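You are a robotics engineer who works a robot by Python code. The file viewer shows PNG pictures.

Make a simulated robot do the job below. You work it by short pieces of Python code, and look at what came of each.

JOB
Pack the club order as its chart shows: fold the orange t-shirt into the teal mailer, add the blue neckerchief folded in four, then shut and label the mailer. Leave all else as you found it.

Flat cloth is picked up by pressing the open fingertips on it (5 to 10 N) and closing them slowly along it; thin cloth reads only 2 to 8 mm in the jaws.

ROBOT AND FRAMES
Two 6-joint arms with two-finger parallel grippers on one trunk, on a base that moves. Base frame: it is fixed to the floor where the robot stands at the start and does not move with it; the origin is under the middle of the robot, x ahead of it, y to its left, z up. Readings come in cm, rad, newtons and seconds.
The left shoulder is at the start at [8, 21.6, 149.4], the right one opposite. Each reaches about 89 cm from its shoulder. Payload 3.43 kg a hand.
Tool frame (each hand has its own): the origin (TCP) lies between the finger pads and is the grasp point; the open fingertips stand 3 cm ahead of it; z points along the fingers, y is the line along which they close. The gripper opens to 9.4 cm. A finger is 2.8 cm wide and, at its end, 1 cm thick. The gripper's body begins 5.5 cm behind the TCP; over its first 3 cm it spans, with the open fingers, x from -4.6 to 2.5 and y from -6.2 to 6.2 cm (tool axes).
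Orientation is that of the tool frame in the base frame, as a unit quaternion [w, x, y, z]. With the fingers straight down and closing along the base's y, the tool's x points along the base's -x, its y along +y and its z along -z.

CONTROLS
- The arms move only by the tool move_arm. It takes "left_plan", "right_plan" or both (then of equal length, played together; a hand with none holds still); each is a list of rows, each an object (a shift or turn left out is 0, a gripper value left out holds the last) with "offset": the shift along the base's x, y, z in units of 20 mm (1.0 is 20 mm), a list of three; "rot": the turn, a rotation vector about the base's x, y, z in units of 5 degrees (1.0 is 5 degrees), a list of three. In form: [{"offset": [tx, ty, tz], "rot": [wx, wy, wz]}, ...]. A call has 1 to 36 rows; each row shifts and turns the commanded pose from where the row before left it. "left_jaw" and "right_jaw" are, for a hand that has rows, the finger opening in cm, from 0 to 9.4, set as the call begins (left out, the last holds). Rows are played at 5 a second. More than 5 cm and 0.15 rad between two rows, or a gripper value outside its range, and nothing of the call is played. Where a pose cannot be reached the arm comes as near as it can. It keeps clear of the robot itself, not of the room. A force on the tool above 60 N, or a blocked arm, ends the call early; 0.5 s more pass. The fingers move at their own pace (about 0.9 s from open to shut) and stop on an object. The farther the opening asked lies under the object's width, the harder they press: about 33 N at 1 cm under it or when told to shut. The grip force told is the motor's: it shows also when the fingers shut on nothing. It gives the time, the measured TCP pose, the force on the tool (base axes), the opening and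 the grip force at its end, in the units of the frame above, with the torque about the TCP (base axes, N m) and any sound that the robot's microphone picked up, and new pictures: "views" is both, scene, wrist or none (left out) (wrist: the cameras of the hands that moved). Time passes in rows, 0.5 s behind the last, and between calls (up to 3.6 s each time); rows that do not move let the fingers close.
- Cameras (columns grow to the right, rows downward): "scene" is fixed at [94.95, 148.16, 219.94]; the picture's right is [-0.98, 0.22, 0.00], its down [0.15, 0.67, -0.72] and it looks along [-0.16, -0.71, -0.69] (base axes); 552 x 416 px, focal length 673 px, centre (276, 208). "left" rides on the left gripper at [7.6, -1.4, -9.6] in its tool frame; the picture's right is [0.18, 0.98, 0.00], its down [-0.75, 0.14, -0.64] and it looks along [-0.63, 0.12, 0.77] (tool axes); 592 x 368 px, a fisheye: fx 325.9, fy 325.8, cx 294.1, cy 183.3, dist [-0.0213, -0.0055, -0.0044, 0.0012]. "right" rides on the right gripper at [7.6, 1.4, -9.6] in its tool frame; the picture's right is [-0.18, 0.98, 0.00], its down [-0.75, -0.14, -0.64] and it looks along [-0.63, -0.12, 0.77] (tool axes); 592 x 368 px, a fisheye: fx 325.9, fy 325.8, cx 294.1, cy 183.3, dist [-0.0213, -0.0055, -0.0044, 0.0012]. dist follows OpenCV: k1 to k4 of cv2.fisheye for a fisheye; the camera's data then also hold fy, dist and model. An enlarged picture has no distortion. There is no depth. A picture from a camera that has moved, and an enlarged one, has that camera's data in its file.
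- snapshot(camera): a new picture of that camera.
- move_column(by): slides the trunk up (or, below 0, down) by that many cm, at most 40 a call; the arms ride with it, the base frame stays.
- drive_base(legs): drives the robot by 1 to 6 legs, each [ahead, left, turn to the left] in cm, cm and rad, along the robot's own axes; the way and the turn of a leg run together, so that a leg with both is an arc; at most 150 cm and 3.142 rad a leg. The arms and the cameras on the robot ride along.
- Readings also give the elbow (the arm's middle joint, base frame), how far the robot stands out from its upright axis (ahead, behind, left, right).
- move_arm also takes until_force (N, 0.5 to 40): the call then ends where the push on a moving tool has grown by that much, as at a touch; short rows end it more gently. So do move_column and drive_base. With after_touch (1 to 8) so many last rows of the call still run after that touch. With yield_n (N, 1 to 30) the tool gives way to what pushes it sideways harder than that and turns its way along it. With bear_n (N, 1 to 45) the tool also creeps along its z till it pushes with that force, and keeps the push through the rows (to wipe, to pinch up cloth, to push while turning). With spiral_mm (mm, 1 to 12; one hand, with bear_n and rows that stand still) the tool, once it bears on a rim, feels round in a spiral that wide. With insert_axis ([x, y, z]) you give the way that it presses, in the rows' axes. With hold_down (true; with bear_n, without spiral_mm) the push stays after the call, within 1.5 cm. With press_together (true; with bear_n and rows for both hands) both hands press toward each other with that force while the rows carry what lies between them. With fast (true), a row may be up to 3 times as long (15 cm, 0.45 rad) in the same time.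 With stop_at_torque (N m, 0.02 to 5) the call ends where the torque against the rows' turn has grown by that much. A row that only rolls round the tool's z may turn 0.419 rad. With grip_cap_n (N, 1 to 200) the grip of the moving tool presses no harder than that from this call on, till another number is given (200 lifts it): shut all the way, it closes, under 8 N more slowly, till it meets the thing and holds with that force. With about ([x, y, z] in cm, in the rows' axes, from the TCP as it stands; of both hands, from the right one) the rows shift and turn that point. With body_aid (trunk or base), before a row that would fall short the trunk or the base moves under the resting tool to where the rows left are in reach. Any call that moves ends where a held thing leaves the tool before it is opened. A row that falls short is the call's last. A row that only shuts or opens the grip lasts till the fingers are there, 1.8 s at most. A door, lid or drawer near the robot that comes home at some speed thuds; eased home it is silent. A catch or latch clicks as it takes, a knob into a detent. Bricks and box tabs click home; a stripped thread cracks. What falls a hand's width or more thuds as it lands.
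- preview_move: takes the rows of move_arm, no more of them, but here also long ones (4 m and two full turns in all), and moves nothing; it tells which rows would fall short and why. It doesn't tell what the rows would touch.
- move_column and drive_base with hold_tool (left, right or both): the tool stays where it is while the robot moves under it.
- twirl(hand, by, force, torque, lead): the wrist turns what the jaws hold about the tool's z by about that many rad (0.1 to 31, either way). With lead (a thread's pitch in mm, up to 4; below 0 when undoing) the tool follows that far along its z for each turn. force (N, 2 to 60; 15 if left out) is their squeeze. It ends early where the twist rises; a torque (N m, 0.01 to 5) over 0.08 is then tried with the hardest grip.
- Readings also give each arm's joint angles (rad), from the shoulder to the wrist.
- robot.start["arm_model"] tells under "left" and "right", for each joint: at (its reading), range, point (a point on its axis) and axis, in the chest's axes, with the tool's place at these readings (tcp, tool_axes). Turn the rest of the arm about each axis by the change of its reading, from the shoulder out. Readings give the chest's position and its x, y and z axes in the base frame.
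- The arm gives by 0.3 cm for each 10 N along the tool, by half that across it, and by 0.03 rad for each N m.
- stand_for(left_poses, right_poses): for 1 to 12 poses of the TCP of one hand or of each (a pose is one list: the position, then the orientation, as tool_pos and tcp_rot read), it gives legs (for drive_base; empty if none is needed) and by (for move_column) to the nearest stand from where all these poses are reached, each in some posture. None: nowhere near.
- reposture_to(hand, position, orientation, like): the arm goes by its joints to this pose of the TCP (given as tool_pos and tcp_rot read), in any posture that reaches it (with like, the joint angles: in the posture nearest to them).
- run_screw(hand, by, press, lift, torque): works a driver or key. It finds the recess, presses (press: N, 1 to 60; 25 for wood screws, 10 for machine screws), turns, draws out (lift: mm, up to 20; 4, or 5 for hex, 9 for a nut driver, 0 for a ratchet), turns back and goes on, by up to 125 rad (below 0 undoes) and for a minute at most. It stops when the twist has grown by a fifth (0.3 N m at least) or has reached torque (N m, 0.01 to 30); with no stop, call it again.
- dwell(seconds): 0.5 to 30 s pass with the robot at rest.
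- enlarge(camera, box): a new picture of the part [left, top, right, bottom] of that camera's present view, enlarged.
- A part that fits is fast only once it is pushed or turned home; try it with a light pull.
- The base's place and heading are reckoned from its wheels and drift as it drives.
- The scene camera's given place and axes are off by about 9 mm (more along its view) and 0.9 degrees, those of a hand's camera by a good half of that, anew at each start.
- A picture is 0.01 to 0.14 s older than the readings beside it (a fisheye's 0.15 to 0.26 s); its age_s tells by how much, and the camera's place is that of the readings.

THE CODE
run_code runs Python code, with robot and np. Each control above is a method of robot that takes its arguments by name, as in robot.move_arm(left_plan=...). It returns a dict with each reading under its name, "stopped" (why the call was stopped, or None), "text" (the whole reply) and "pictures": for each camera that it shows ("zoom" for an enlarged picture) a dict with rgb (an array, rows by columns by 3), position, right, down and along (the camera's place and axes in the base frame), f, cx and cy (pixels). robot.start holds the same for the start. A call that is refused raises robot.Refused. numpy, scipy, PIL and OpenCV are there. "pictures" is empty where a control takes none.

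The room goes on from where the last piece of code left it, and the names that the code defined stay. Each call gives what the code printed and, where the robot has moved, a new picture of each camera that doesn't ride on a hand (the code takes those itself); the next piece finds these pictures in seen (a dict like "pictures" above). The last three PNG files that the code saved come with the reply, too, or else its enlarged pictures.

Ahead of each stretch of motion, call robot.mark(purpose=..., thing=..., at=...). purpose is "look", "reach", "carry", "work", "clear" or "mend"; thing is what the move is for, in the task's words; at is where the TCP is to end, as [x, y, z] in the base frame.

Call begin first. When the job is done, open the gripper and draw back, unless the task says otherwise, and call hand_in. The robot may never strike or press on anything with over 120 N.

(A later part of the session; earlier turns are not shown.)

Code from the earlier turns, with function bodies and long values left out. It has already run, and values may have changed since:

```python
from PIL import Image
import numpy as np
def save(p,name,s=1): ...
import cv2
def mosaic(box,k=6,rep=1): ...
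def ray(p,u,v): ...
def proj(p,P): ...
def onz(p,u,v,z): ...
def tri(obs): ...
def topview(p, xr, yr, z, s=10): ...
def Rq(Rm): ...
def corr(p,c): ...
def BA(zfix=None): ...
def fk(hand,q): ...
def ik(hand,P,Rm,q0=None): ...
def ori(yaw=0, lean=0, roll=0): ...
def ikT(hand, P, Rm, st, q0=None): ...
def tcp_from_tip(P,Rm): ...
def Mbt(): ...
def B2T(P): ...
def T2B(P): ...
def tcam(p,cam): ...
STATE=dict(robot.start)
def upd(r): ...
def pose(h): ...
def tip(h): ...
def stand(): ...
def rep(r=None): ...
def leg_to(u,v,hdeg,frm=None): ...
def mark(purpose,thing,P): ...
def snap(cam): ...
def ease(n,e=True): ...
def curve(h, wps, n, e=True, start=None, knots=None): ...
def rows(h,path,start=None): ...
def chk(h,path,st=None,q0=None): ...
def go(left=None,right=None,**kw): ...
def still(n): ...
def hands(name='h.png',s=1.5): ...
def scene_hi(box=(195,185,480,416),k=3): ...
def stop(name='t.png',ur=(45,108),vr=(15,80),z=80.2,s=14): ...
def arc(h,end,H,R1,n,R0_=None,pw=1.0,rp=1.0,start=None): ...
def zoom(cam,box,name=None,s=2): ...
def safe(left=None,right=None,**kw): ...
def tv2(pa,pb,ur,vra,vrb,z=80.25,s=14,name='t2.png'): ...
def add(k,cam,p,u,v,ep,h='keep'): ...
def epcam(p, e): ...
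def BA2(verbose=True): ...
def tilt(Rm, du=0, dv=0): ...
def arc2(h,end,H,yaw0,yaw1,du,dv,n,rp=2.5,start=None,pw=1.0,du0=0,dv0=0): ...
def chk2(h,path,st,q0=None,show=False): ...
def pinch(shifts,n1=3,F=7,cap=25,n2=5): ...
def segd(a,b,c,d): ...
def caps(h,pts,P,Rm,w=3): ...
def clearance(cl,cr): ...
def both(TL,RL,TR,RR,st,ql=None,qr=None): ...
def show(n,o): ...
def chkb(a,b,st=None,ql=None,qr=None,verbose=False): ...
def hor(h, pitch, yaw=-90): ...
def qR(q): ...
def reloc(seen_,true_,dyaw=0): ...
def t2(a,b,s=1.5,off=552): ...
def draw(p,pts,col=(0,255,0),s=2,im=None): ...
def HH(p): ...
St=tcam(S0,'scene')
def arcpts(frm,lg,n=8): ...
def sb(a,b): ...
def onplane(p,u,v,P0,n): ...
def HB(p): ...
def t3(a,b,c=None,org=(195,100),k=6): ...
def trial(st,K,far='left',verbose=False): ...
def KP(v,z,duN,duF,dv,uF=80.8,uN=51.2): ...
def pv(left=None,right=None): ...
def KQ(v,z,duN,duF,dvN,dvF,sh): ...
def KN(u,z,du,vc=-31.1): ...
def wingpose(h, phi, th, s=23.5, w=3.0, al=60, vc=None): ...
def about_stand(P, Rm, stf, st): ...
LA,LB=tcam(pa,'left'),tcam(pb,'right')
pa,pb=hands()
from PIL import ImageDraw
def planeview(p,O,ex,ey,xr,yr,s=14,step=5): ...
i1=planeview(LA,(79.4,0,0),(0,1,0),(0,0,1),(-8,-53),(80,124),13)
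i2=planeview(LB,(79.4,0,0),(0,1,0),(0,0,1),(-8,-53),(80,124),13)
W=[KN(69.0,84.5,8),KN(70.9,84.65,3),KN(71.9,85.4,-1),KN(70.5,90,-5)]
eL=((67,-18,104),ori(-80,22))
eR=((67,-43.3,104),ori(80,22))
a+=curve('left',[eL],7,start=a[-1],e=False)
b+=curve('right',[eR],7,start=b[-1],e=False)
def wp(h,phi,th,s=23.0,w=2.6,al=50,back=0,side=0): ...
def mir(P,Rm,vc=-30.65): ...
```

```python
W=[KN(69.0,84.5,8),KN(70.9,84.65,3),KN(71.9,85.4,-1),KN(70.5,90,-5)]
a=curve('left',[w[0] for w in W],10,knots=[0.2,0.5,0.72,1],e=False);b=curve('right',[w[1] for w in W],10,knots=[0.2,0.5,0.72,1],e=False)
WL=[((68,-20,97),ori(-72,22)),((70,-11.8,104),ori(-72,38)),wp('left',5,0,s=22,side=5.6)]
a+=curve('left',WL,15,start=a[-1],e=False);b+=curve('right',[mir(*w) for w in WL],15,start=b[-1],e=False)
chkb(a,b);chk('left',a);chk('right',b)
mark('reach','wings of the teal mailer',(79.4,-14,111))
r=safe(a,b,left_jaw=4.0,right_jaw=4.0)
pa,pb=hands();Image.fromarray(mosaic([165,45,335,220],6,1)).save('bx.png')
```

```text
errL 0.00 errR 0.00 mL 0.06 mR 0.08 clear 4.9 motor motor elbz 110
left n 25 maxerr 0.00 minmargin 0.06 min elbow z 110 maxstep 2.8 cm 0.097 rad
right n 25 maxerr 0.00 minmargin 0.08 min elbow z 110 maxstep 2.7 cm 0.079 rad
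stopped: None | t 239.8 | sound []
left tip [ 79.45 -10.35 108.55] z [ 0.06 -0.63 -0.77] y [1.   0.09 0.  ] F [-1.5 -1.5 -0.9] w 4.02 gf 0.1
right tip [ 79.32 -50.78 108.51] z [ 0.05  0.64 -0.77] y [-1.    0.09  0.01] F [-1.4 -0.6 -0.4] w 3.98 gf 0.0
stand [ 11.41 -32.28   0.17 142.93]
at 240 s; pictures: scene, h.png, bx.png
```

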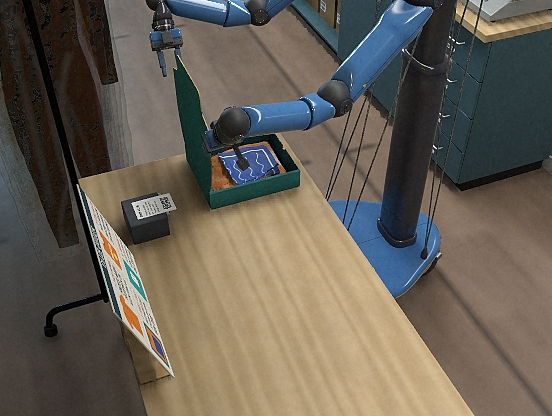

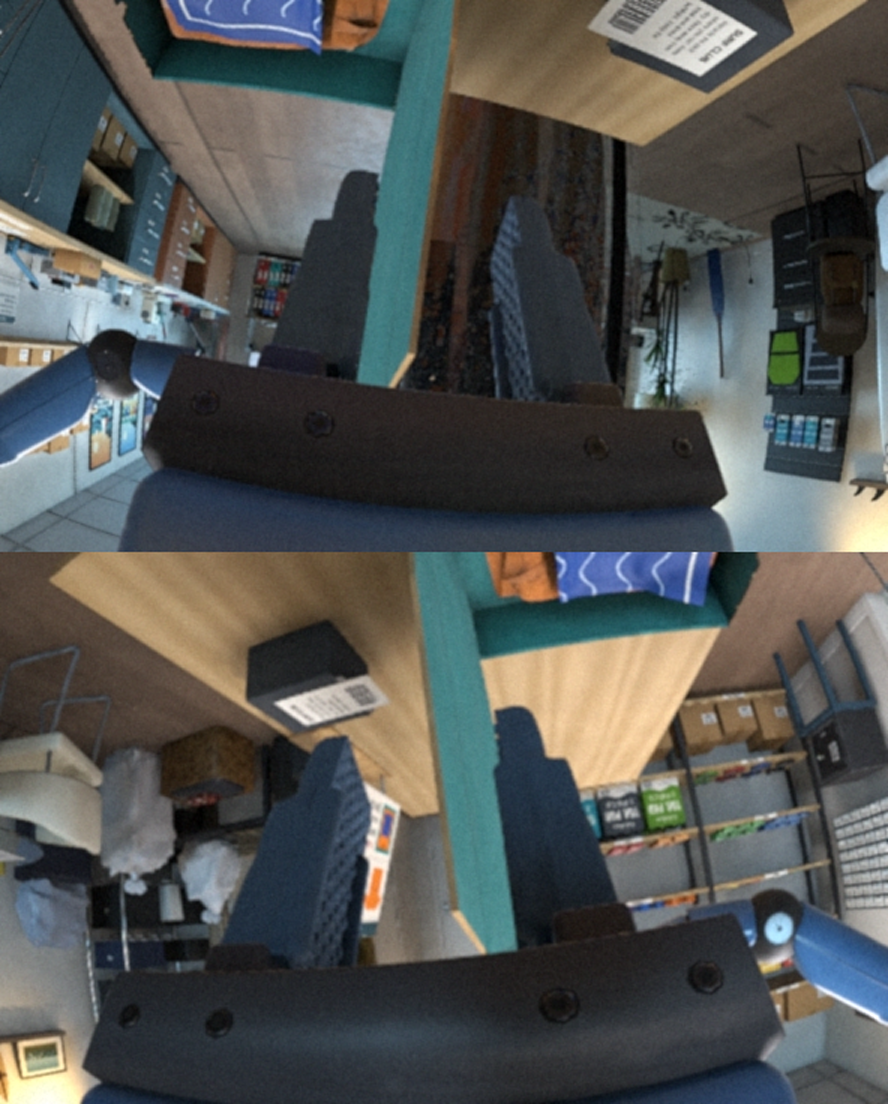

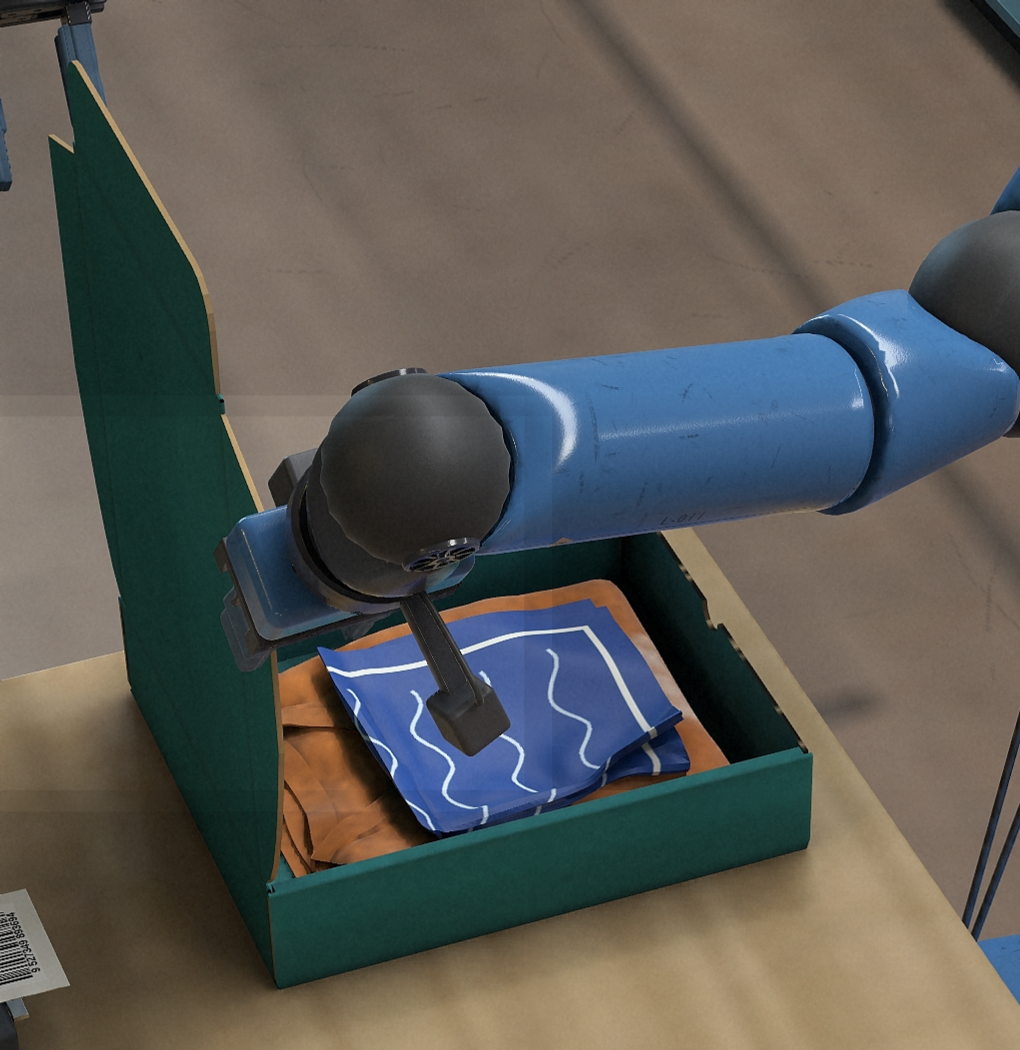

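```python
A,B=tcam(pa,'left'),tcam(pb,'right')
for nm,C,pts,v in(('L',A,[(413,354),(432,200),(447,80),(455,20)],-13.35),('R',B,[(454,912-552),(440,800-552),(425,700-552)],-47.95)):
    for p in pts:print(nm,onplane(C,p[0]/1.5,p[1]/1.5,np.array([0,v,0.]),np.array([0,1.,0])).round(2))
def sp(x,y): return (165+x/6,45+y/6)
# neckerchief corners
print('near open corner',tri([(St,*sp(605,606)),(A,172/1.5,37/1.5)]))
print('far open corner',tri([(St,*sp(318,647)),(A,320/1.5,53/1.5)]))
print('near fold corner',tri([(St,*sp(682,711)),(B,699/1.5,(603-552)/1.5)]))
print('far fold corner',tri([(St,*sp(432,830)),(B,563/1.5,(602-552)/1.5)]))
zoom('left',(180,20,400,280),'z1.png',1.3);zoom('right',(190,20,410,280),'z2.png',1.3)
```

```text
L [ 79.54 -13.35 112.81]
L [ 79.52 -13.35 106.85]
L [ 79.47 -13.35 101.23]
L [ 79.44 -13.35  97.66]
R [ 79.66 -47.95 112.73]
R [ 79.66 -47.95 108.92]
R [ 79.75 -47.95 105.1 ]
near open corner (array([ 56.23, -32.14,  87.76]), array([0.42, 0.42]))
far open corner (array([ 70.13, -38.84,  83.78]), array([0.03, 0.03]))
near fold corner (array([ 55.52, -22.77,  86.69]), array([0.31, 0.31]))
far fold corner (array([ 69.7 , -21.82,  83.99]), array([0.14, 0.14]))
at 240 s; pictures: z1.png, z2.png
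```

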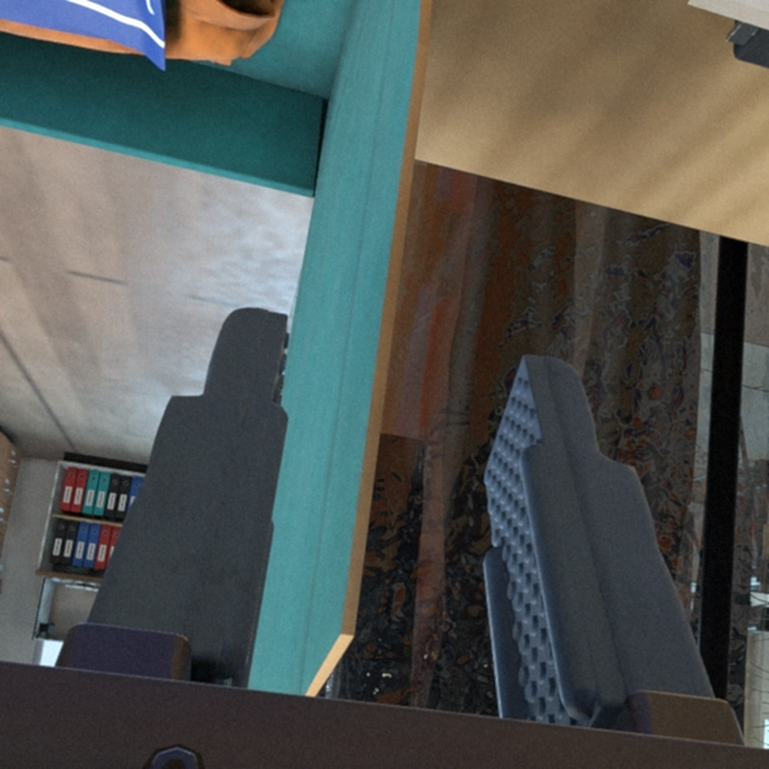

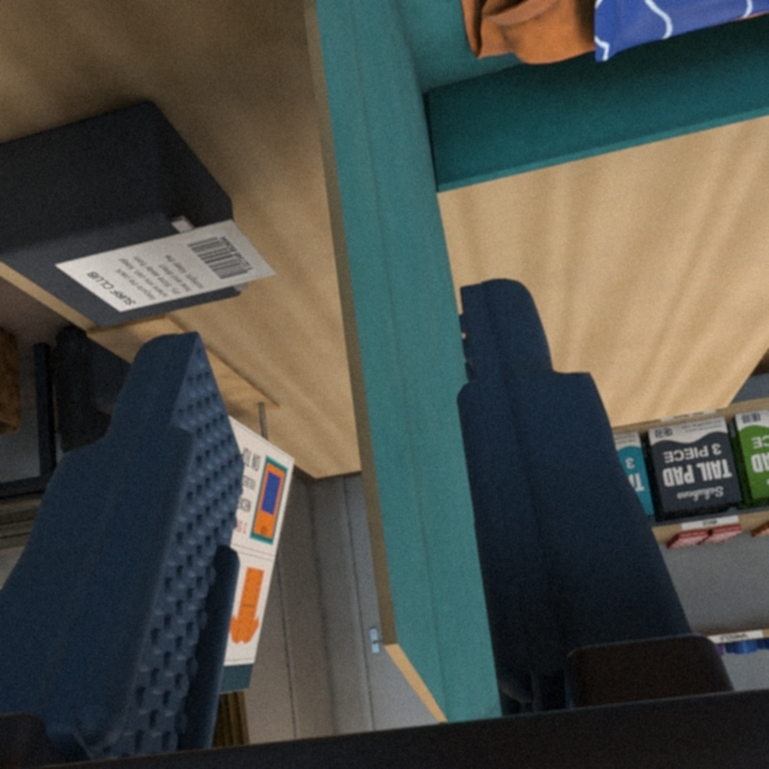

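```python
UH=79.55
S_=22.0
a=curve('left',[wp('left',0,0,s=S_)],6);b=curve('right',[wp('right',0,0,s=S_)],6)
r=safe(a,b,left_jaw=2.0,right_jaw=2.0)
r=upd(robot.move_arm(left_plan=still(5),right_plan=still(5),left_jaw=0,right_jaw=0,grip_cap_n=6));rep(r)
pa,pb=hands()
```

```text
stopped: None | t 242.2 | sound []
left tip [ 79.47 -16.14 108.68] z [ 0.   -0.64 -0.77] y [ 1.    0.01 -0.  ] F [-0.7  0.3 -0.6] w 2.02 gf 0.0
right tip [ 79.55 -45.3  108.73] z [ 0.    0.64 -0.77] y [-1.    0.01 -0.  ] F [-1.9  0.1  1. ] w 2.0 gf 0.1
stand [ 11.4  -32.28   0.17 142.93]
stopped: None | t 244.6 | sound []
left tip [ 79.5  -16.17 108.69] z [-0.   -0.64 -0.77] y [ 1. -0.  0.] F [-1.  -0.7 -0.5] w 0.7 gf 8.1
right tip [ 79.64 -45.28 108.68] z [ 0.    0.64 -0.77] y [-1. -0. -0.] F [-3.3  0.3  0.3] w 0.7 gf 14.2
stand [ 11.4  -32.28   0.17 142.93]
at 245 s; pictures: scene, h.png
```

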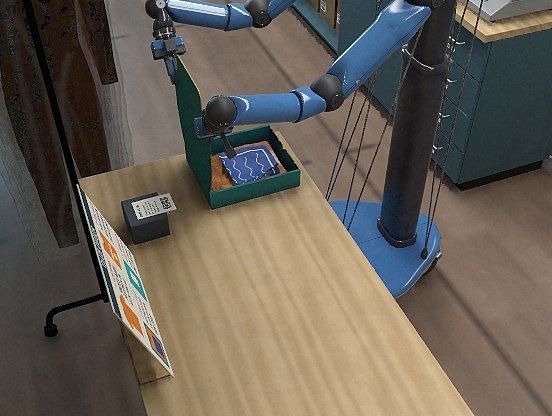

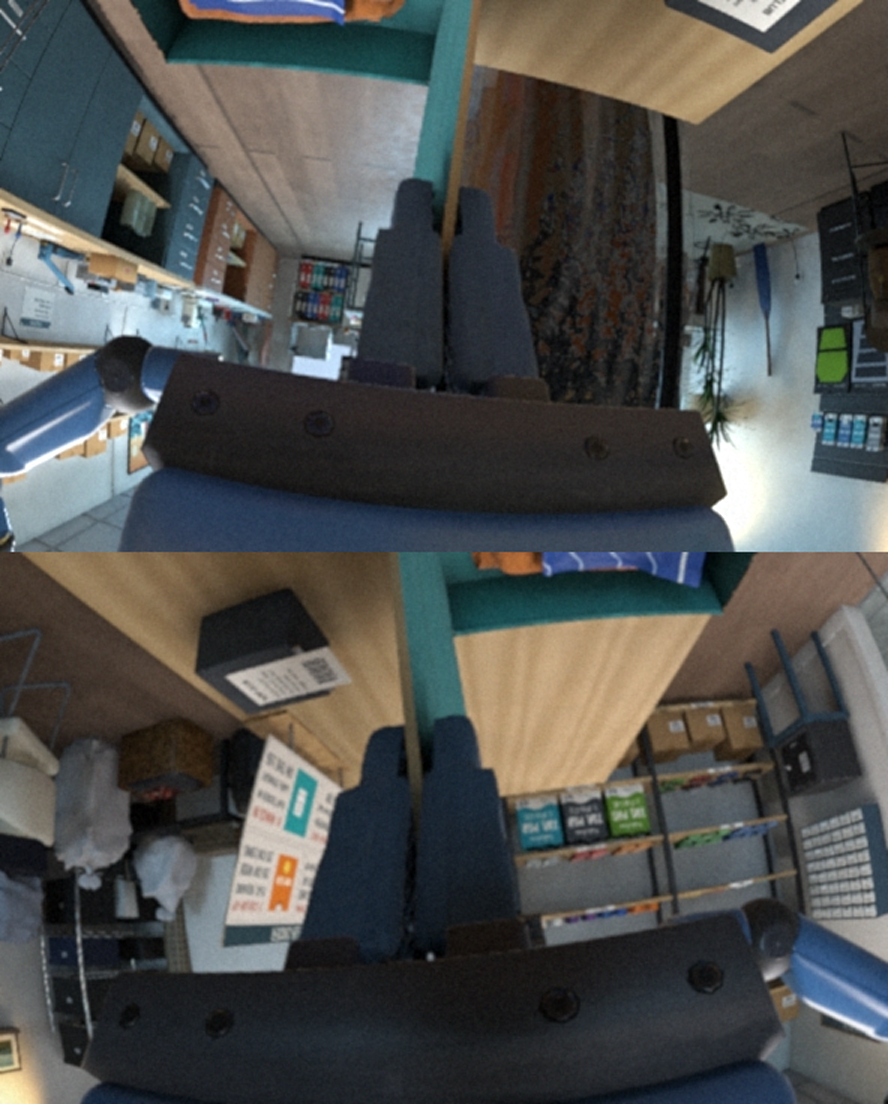

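```python
def wpath(p0,p1,n,e=True,**kw):
    t=ease(n,e);a=[];b=[]
    for x in t:
        p=np.array(p0,float)*(1-x)+np.array(p1,float)*x
        a.append(wp('left',p[0],p[1],s=S_,al=p[2],**kw));b.append(wp('right',p[0],p[1],s=S_,al=p[2],**kw))
    return a,b
a,b=wpath((0,0,50),(108,0,50),19)
chkb(a,b);chk('left',a)
mark('work','wings of the teal mailer',(75,-19.5,111))
r=safe(a,b);print(r['text'][:1500])
pa,pb=hands();Image.fromarray(mosaic([165,45,335,220],6,1)).save('bx.png')
```

```text
errL 0.00 errR 0.00 mL 0.13 mR 0.15 clear 3.2 fore fore elbz 110
left n 19 maxerr 0.00 minmargin 0.13 min elbow z 110 maxstep 0.6 cm 0.131 rad
stopped: None | t 248.8 | sound []
left tip [ 76.91 -19.41 108.75] z [ 0.62  0.19 -0.76] y [-0.3   0.95 -0.01] F [-0.2  3.7  1.5] w 0.78 gf 4.8
right tip [ 76.91 -41.91 108.74] z [ 0.62 -0.2  -0.76] y [ 0.31  0.95 -0.  ] F [-1.9 -1.9  2.3] w 0.69 gf 13.6
stand [ 11.41 -32.28   0.17 142.95]
clock: 248.8
left_tool_pos: [77.96, -4.87, 111.04]
left_tcp_rot: [0.336, -0.224, 0.911, 0.078]
left_force: [-0.8, 3.6, 1.5]
left_ft_torque: [-0.4, 0.1, -0.39]
left_grip_width: 0.78
left_grip_force: 4.8
left_joint angles: [-0.305, 0.393, 0.0, 1.812, -0.377, -1.59, 0.487]
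left_elbow: [38.6, -7.3, 110.9]
right_tool_pos: [81.58, -25.89, 111.03]
right_tcp_rot: [0.344, 0.067, 0.936, -0.025]
right_force: [-1.6, -2.2, 2.3]
right_ft_torque: [-0.13, -0.35, 0.09]
right_grip_width: 0.69
right_grip_force: 13.6
right_joint angles: [-0.363, 0.415, 0.0, 1.775, -0.422, -1.606, 0.539]
right_elbow: [44.4, -38.3, 111.3]
left joints allow a turn about the tool's z of: [3.491, -2.443]
right joints allow a turn about the tool's z of: [2.443, -3.491]
trunk travel left (down, up): [-76.1, 7.9]
robot x, y, heading: [17.32, -27.76, 0.173]
stands out: [67.0, 39.0, 38.0, 35.0]
chest position: [17.32, -27.69, 142.95]
chest axes: [[0.9848, 0.174, 0.0003], [-0.174, 0.9848, -0.0001], [-0.0003, 0.0, 1.0]]
at 249 s; pictures: scene, h.png, bx.png
```

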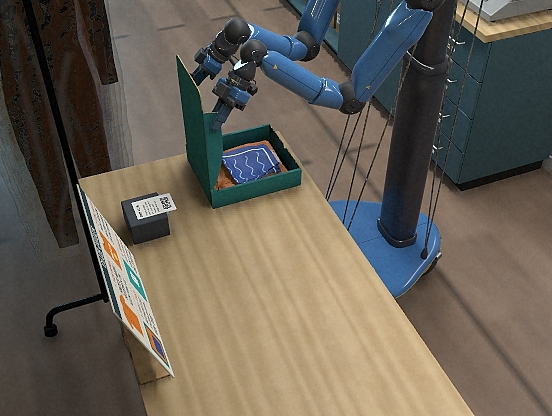

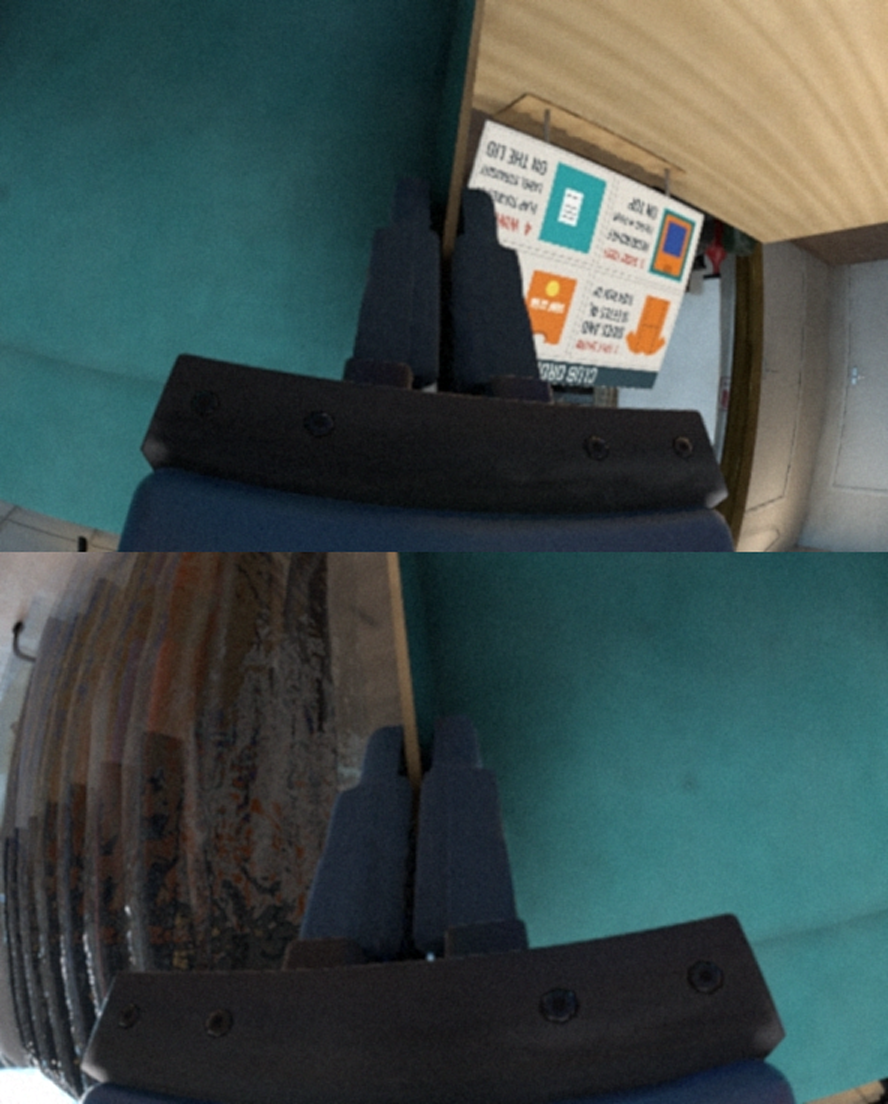

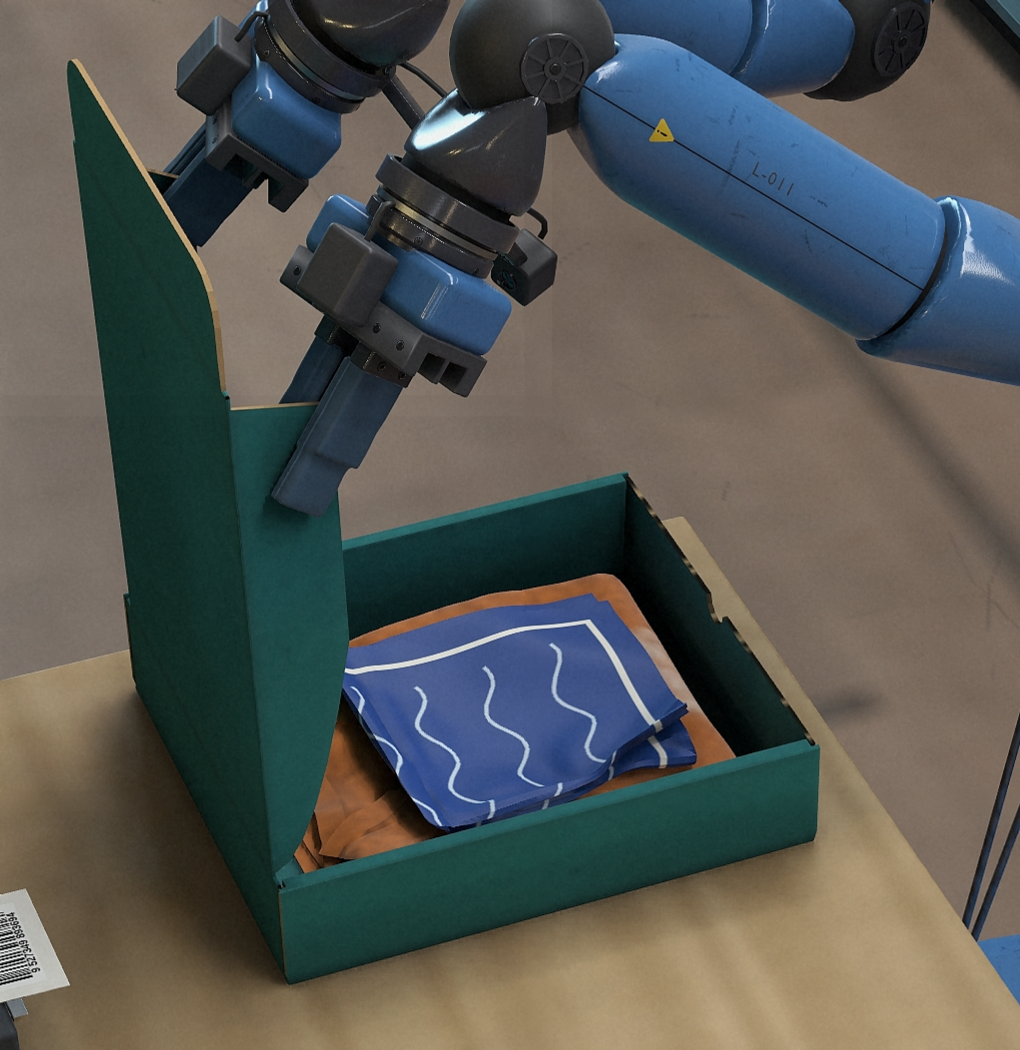

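```python
for nm,p0,p1,z in(('LB bot',(278,988),(289,982),80),('LF bot',(807,847),(815,839),80),('LF top',(812,753),(819,745),86.6),('RF top',(625,480),(628,473),86.6),('RB bot',(131,692),(136,687),80),('LB top',(270,892),(280,888),86.6)):
    a_=onz(St,*sp(*p0),z);b_=onz(St,*sp(*p1),z);print(nm,a_.round(2),b_.round(2),(b_-a_).round(2))
for al1,th1 in((50,60),(65,62),(70,65)):
    a,b=wpath((108,0,50),(98,th1,al1),22);chkb(a,b);o=chk('left',a);print(a[-1][0].round(1),a[-1][1][:,2].round(2),np.round(o[-1][0],2))
```

```text
LB bot [ 79.54 -17.61  80.  ] [ 78.88 -17.83  80.  ] [-0.66 -0.22  0.  ]
LF bot [ 50.22 -17.59  80.  ] [ 49.57 -18.03  80.  ] [-0.65 -0.44  0.  ]
LF top [ 50.21 -17.36  86.6 ] [ 49.61 -17.83  86.6 ] [-0.6  -0.46  0.  ]
RF top [ 50.34 -43.35  86.6 ] [ 49.94 -43.91  86.6 ] [-0.4  -0.56  0.  ]
RB bot [ 79.64 -43.6   80.  ] [ 79.25 -43.92  80.  ] [-0.38 -0.32  0.  ]
LB top [ 79.54 -17.5   86.6 ] [ 78.98 -17.6   86.6 ] [-0.55 -0.1   0.  ]
errL 0.00 errR 0.00 mL 0.43 mR 0.42 clear 3.3 fore fore elbz 107
left n 22 maxerr 0.00 minmargin 0.43 min elbow z 107 maxstep 1.6 cm 0.064 rad
[ 59.2 -19.1  95.4] [0.98 0.09 0.17] [-0.56 -0.32  0.    1.48 -2.24 -0.86  2.44]
errL 0.00 errR 0.00 mL 0.43 mR 0.42 clear 3.3 fore fore elbz 107
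left n 22 maxerr 0.00 minmargin 0.43 min elbow z 107 maxstep 1.6 cm 0.051 rad
[ 58.9 -19.1  94.7] [ 1.    0.06 -0.06] [-0.55 -0.4   0.    1.7  -1.86 -0.63  2.09]
errL 0.00 errR 0.00 mL 0.43 mR 0.42 clear 3.3 fore fore elbz 107
left n 22 maxerr 0.00 minmargin 0.43 min elbow z 107 maxstep 1.7 cm 0.049 rad
[ 58.5 -19.1  93.6] [ 0.99  0.05 -0.09] [-0.54 -0.41  0.    1.69 -1.83 -0.61  2.07]
at 249 s; pictures: none, as the robot has not moved
```

```python
a,b=wpath((108,0,50),(100,0,50),4,back=0.3)
r=safe(a,b,left_jaw=3.2,right_jaw=3.2)
pa,pb=hands();Image.fromarray(mosaic([165,45,335,220],6,1)).save('bx.png')
```

```text
stopped: None | t 249.9 | sound []
left tip [ 76.96 -19.24 108.69] z [ 0.63  0.12 -0.77] y [-0.18  0.98  0.01] F [ 1.   2.2 -2.7] w 3.22 gf 1.0
right tip [ 76.89 -42.02 108.71] z [ 0.63 -0.11 -0.77] y [0.18 0.98 0.  ] F [-1.2 -2.3  0.6] w 3.22 gf 0.3
stand [ 11.41 -32.28   0.17 142.93]
at 250 s; pictures: scene, h.png, bx.png
```

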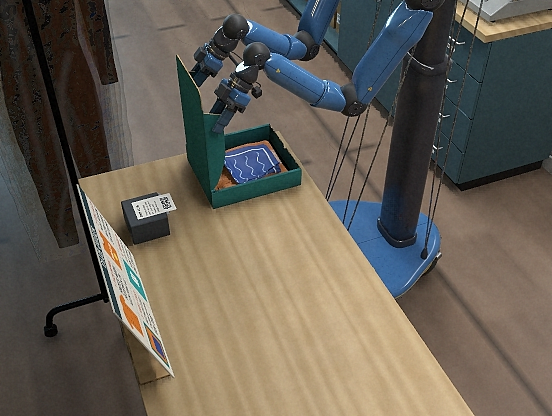

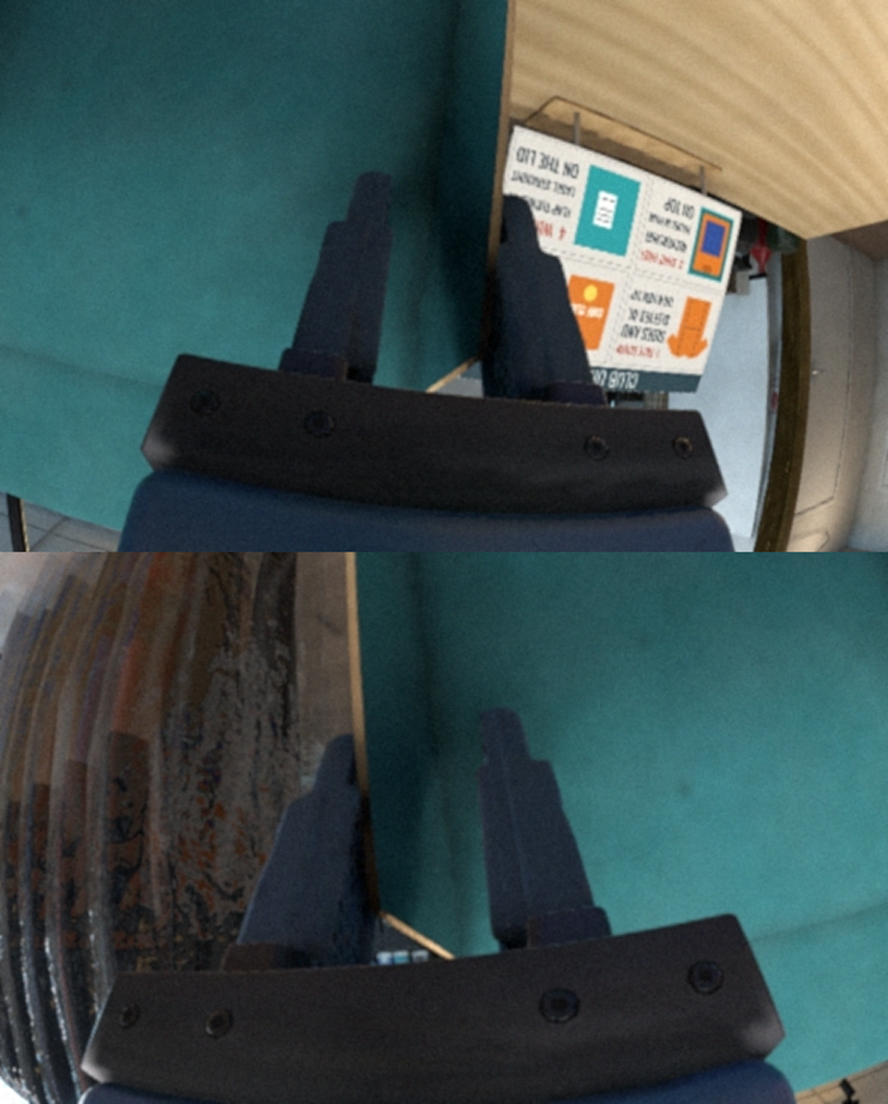

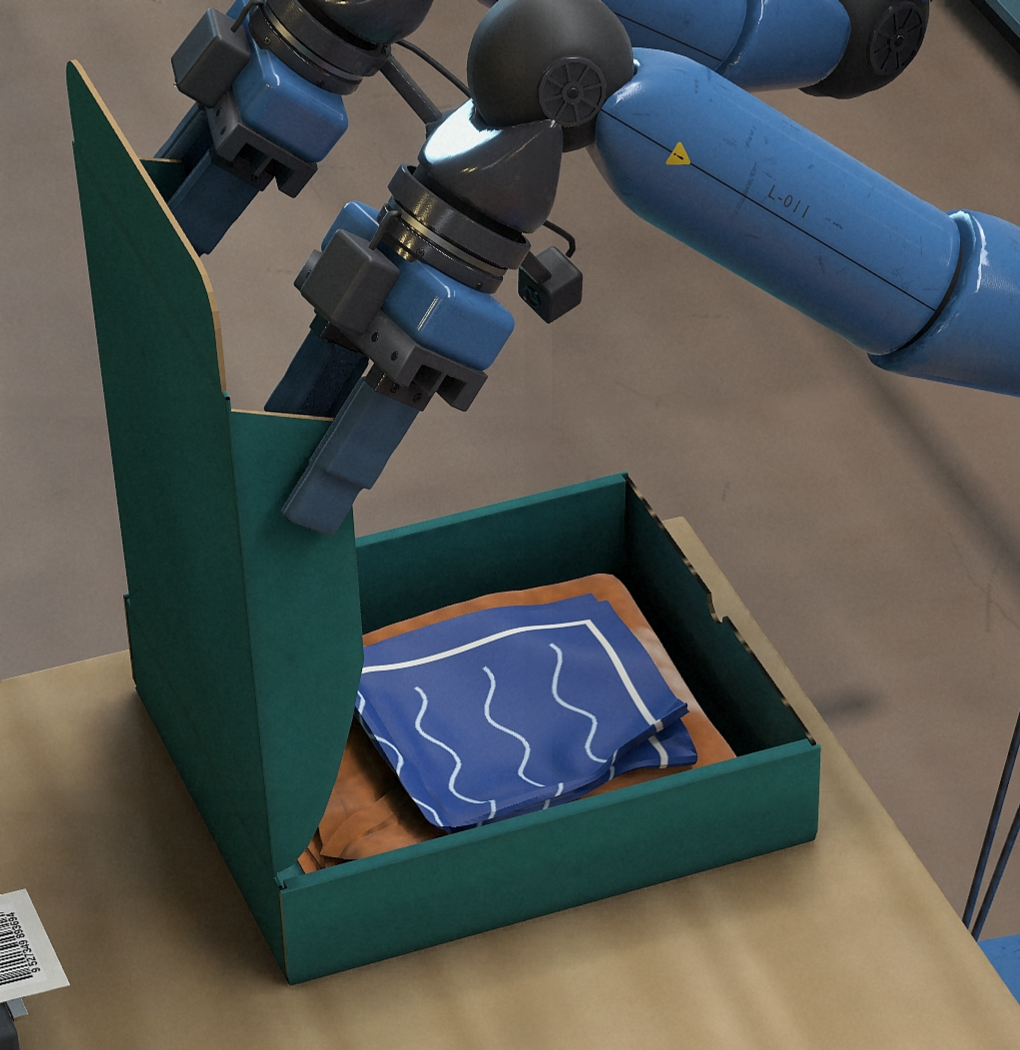

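```python
z1=robot.enlarge(camera='left',box=[260,110,400,280])['pictures']['zoom']
z2=robot.enlarge(camera='right',box=[180,110,320,280])['pictures']['zoom']
def boost(x): return (255*(x/255.)**0.55).astype(np.uint8)
Image.fromarray(cv2.resize(np.hstack([boost(z1['rgb']),boost(z2['rgb'])]),None,fx=1.2,fy=1.2)).save('z.png')
A,B=tcam(pa,'left'),tcam(pb,'right')
print(onz(A,480/1.5,357/1.5,112.7),onz(B,381/1.5,(914-552)/1.5,112.7))
print(onplane(A,480/1.5,357/1.5,np.array([74.2,0,0]),np.array([1.,0,0])),onplane(B,381/1.5,(914-552)/1.5,np.array([74.2,0,0]),np.array([1.,0,0])))
```

```text
[ 84.80028844 -14.0408667  112.7       ] [ 79.8055631  -45.34695591 112.7       ]
[ 74.2        -18.53793586 112.97006351] [ 74.2        -42.71865902 112.86772848]
at 250 s; pictures: z.png
```

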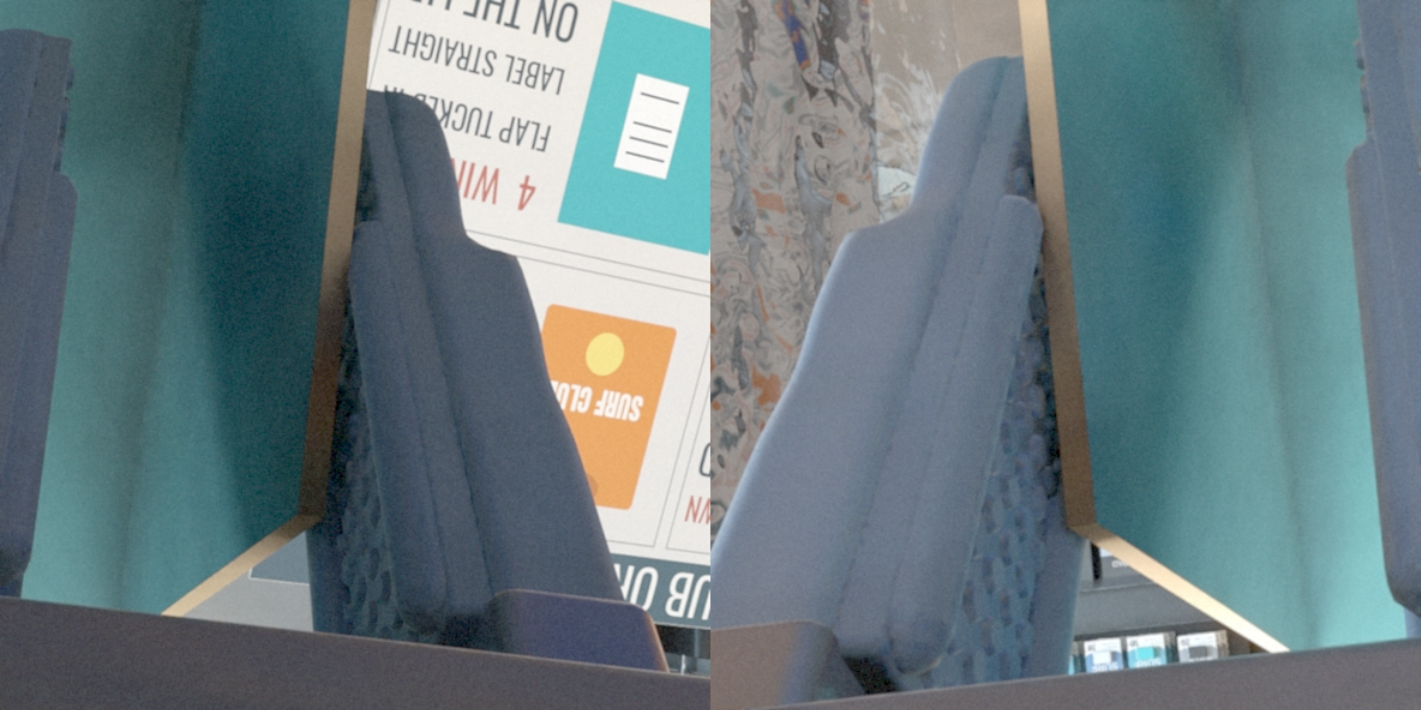

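```python
r=upd(robot.move_arm(right_plan=still(2),right_jaw=6.5));rep(r)
pa,pb=hands();A,B=tcam(pa,'left'),tcam(pb,'right')
```

```text
stopped: None | t 250.9 | sound []
left tip [ 76.94 -19.26 108.71] z [ 0.63  0.12 -0.77] y [-0.18  0.98  0.01] F [ 0.9  1.9 -2.5] w 3.2 gf 0.8
right tip [ 76.9  -42.02 108.73] z [ 0.63 -0.11 -0.77] y [0.17 0.98 0.  ] F [-1.2 -2.4 -0.6] w 6.54 gf 0.9
stand [ 11.41 -32.28   0.17 142.94]
at 251 s; pictures: scene, h.png
```

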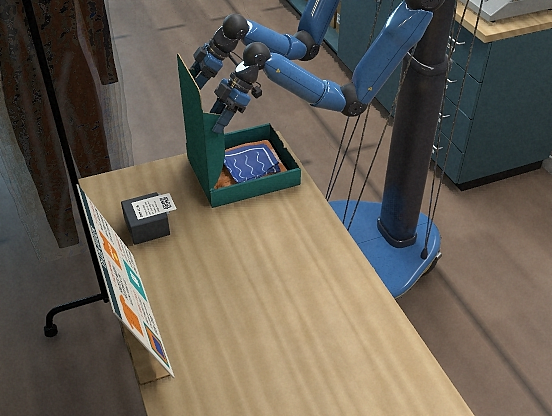

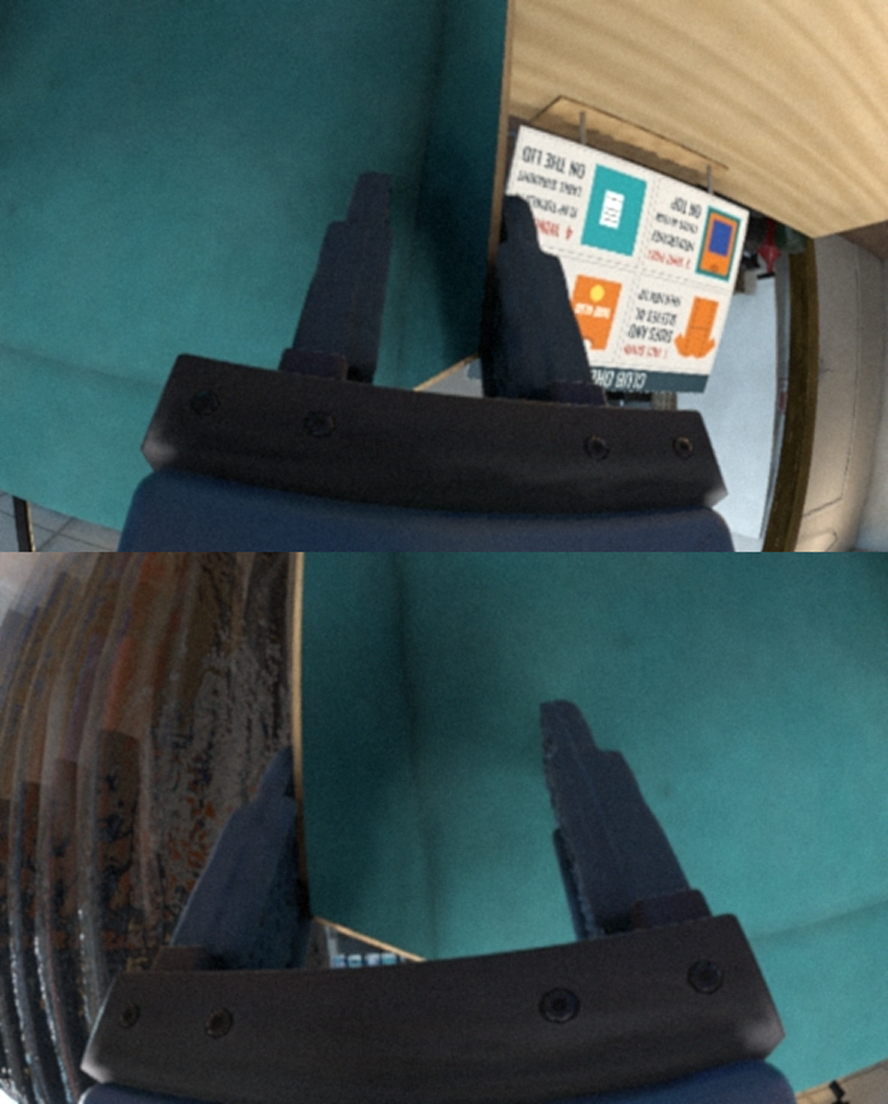

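```python
print(onplane(A,478/1.5,355/1.5,np.array([74.2,0,0]),np.array([1.,0,0])),onplane(B,312/1.5,(916-552)/1.5,np.array([74.5,0,0]),np.array([1.,0,0])))
Image.fromarray(mosaic([165,45,335,220],6,1)).save('bx.png')
z2=robot.enlarge(camera='right',box=[130,110,310,290])['pictures']['zoom'];Image.fromarray(cv2.resize(boost(z2['rgb']),None,fx=1.3,fy=1.3)).save('z.png')
i1=planeview(A,(79.4,0,0),(0,1,0),(0,0,1),(-12,-35),(98,124),22)
i2=planeview(B,(79.4,0,0),(0,1,0),(0,0,1),(-27,-50),(98,124),22)
Image.fromarray(boost(np.hstack([i1,i2]))).save('t.png')
```

```text
[ 74.2        -18.59790702 112.94662693] [ 74.5        -44.77743868 112.74397424]
at 251 s; pictures: bx.png, z.png, t.png
```

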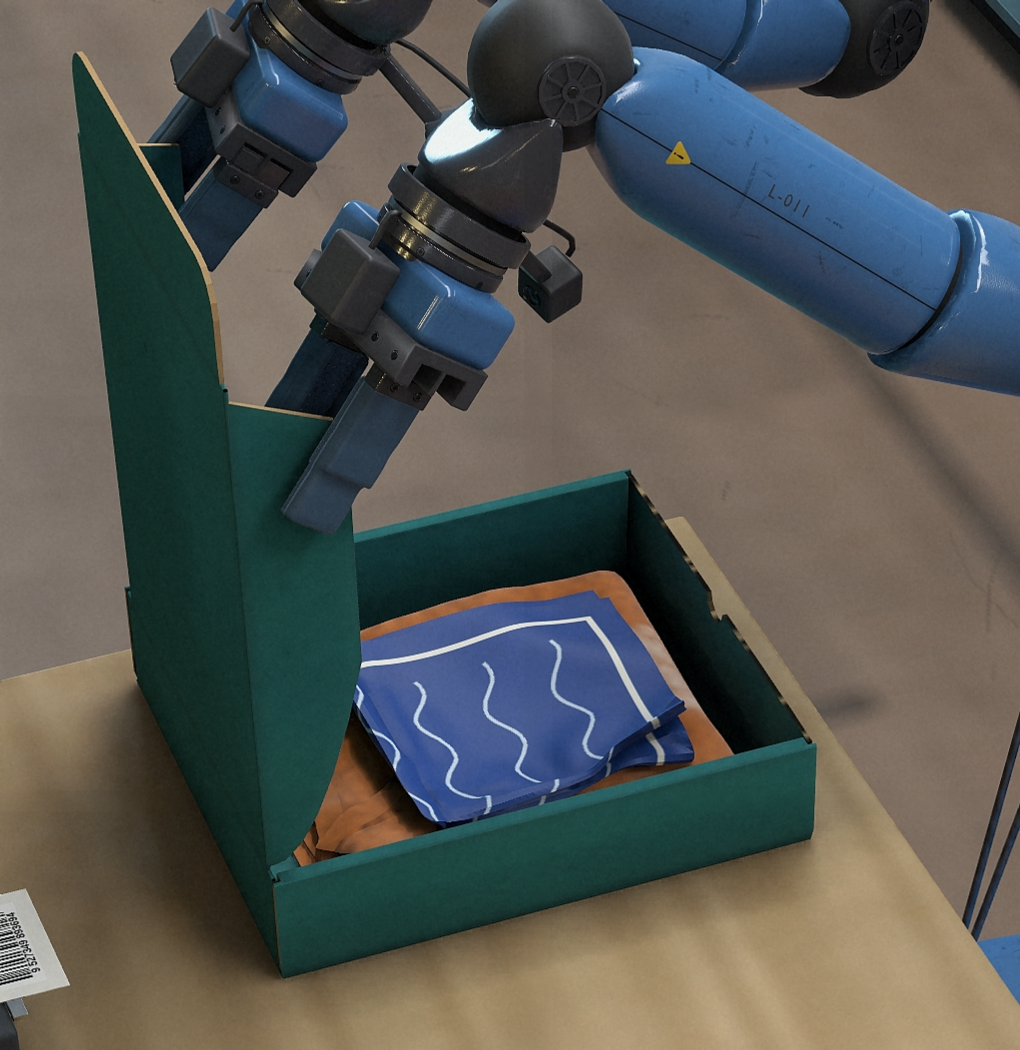

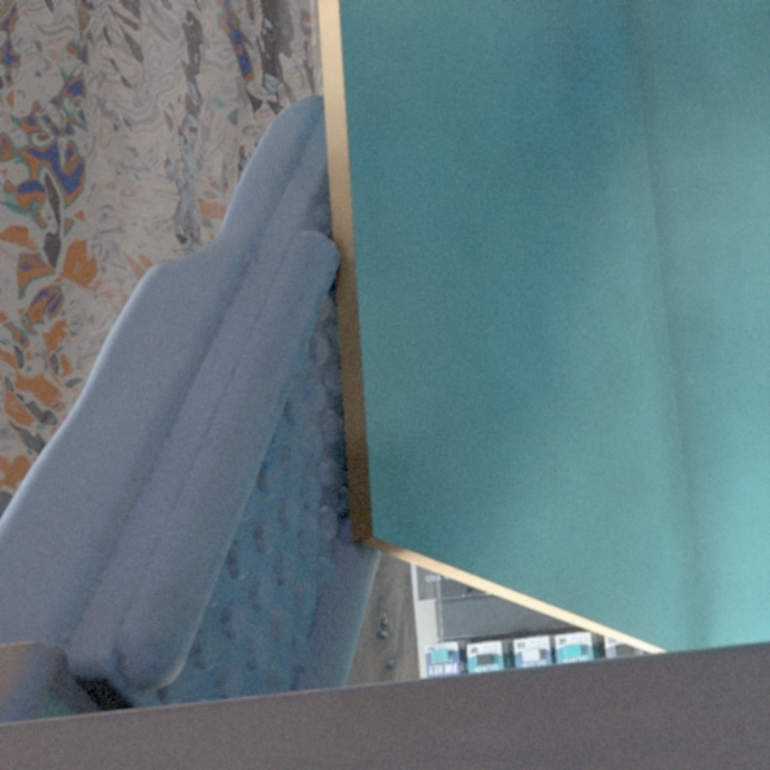

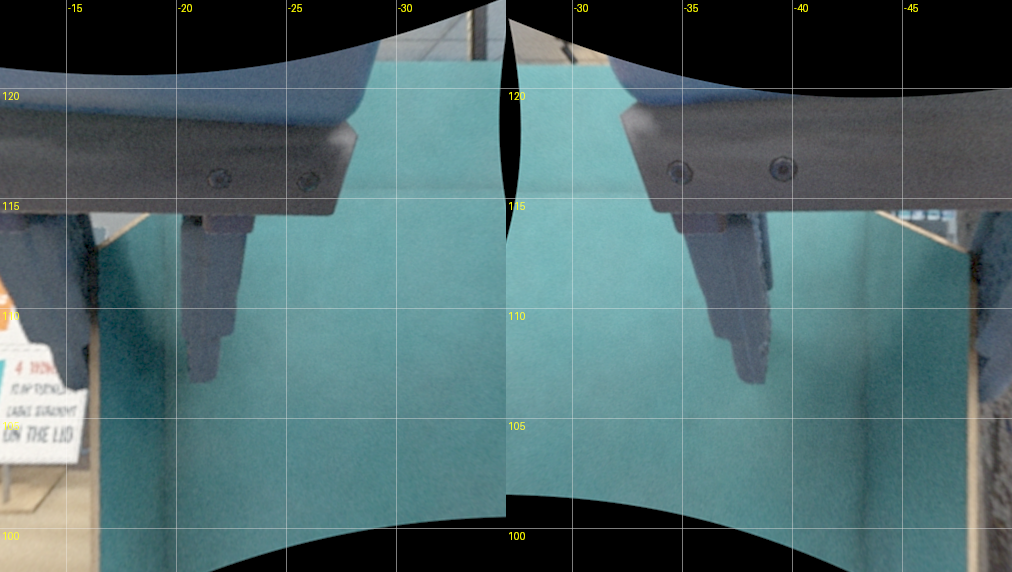

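```python
r=upd(robot.move_arm(left_plan=still(3),right_plan=still(3),left_jaw=9.4,right_jaw=9.4));rep(r)
pa,pb=hands();A,B=tcam(pa,'left'),tcam(pb,'right')
Image.fromarray(mosaic([165,45,335,220],6,1)).save('bx.png')
```

```text
stopped: None | t 252.7 | sound []
left tip [ 76.87 -19.27 108.66] z [ 0.63  0.12 -0.77] y [-0.18  0.98  0.01] F [ 0.8  1.  -1. ] w 9.39 gf 0.1
right tip [ 76.86 -42.01 108.73] z [ 0.63 -0.11 -0.77] y [0.17 0.98 0.  ] F [-1.7 -0.2 -0.3] w 9.41 gf 0.1
stand [ 11.41 -32.28   0.17 142.93]
at 253 s; pictures: scene, h.png, bx.png
```

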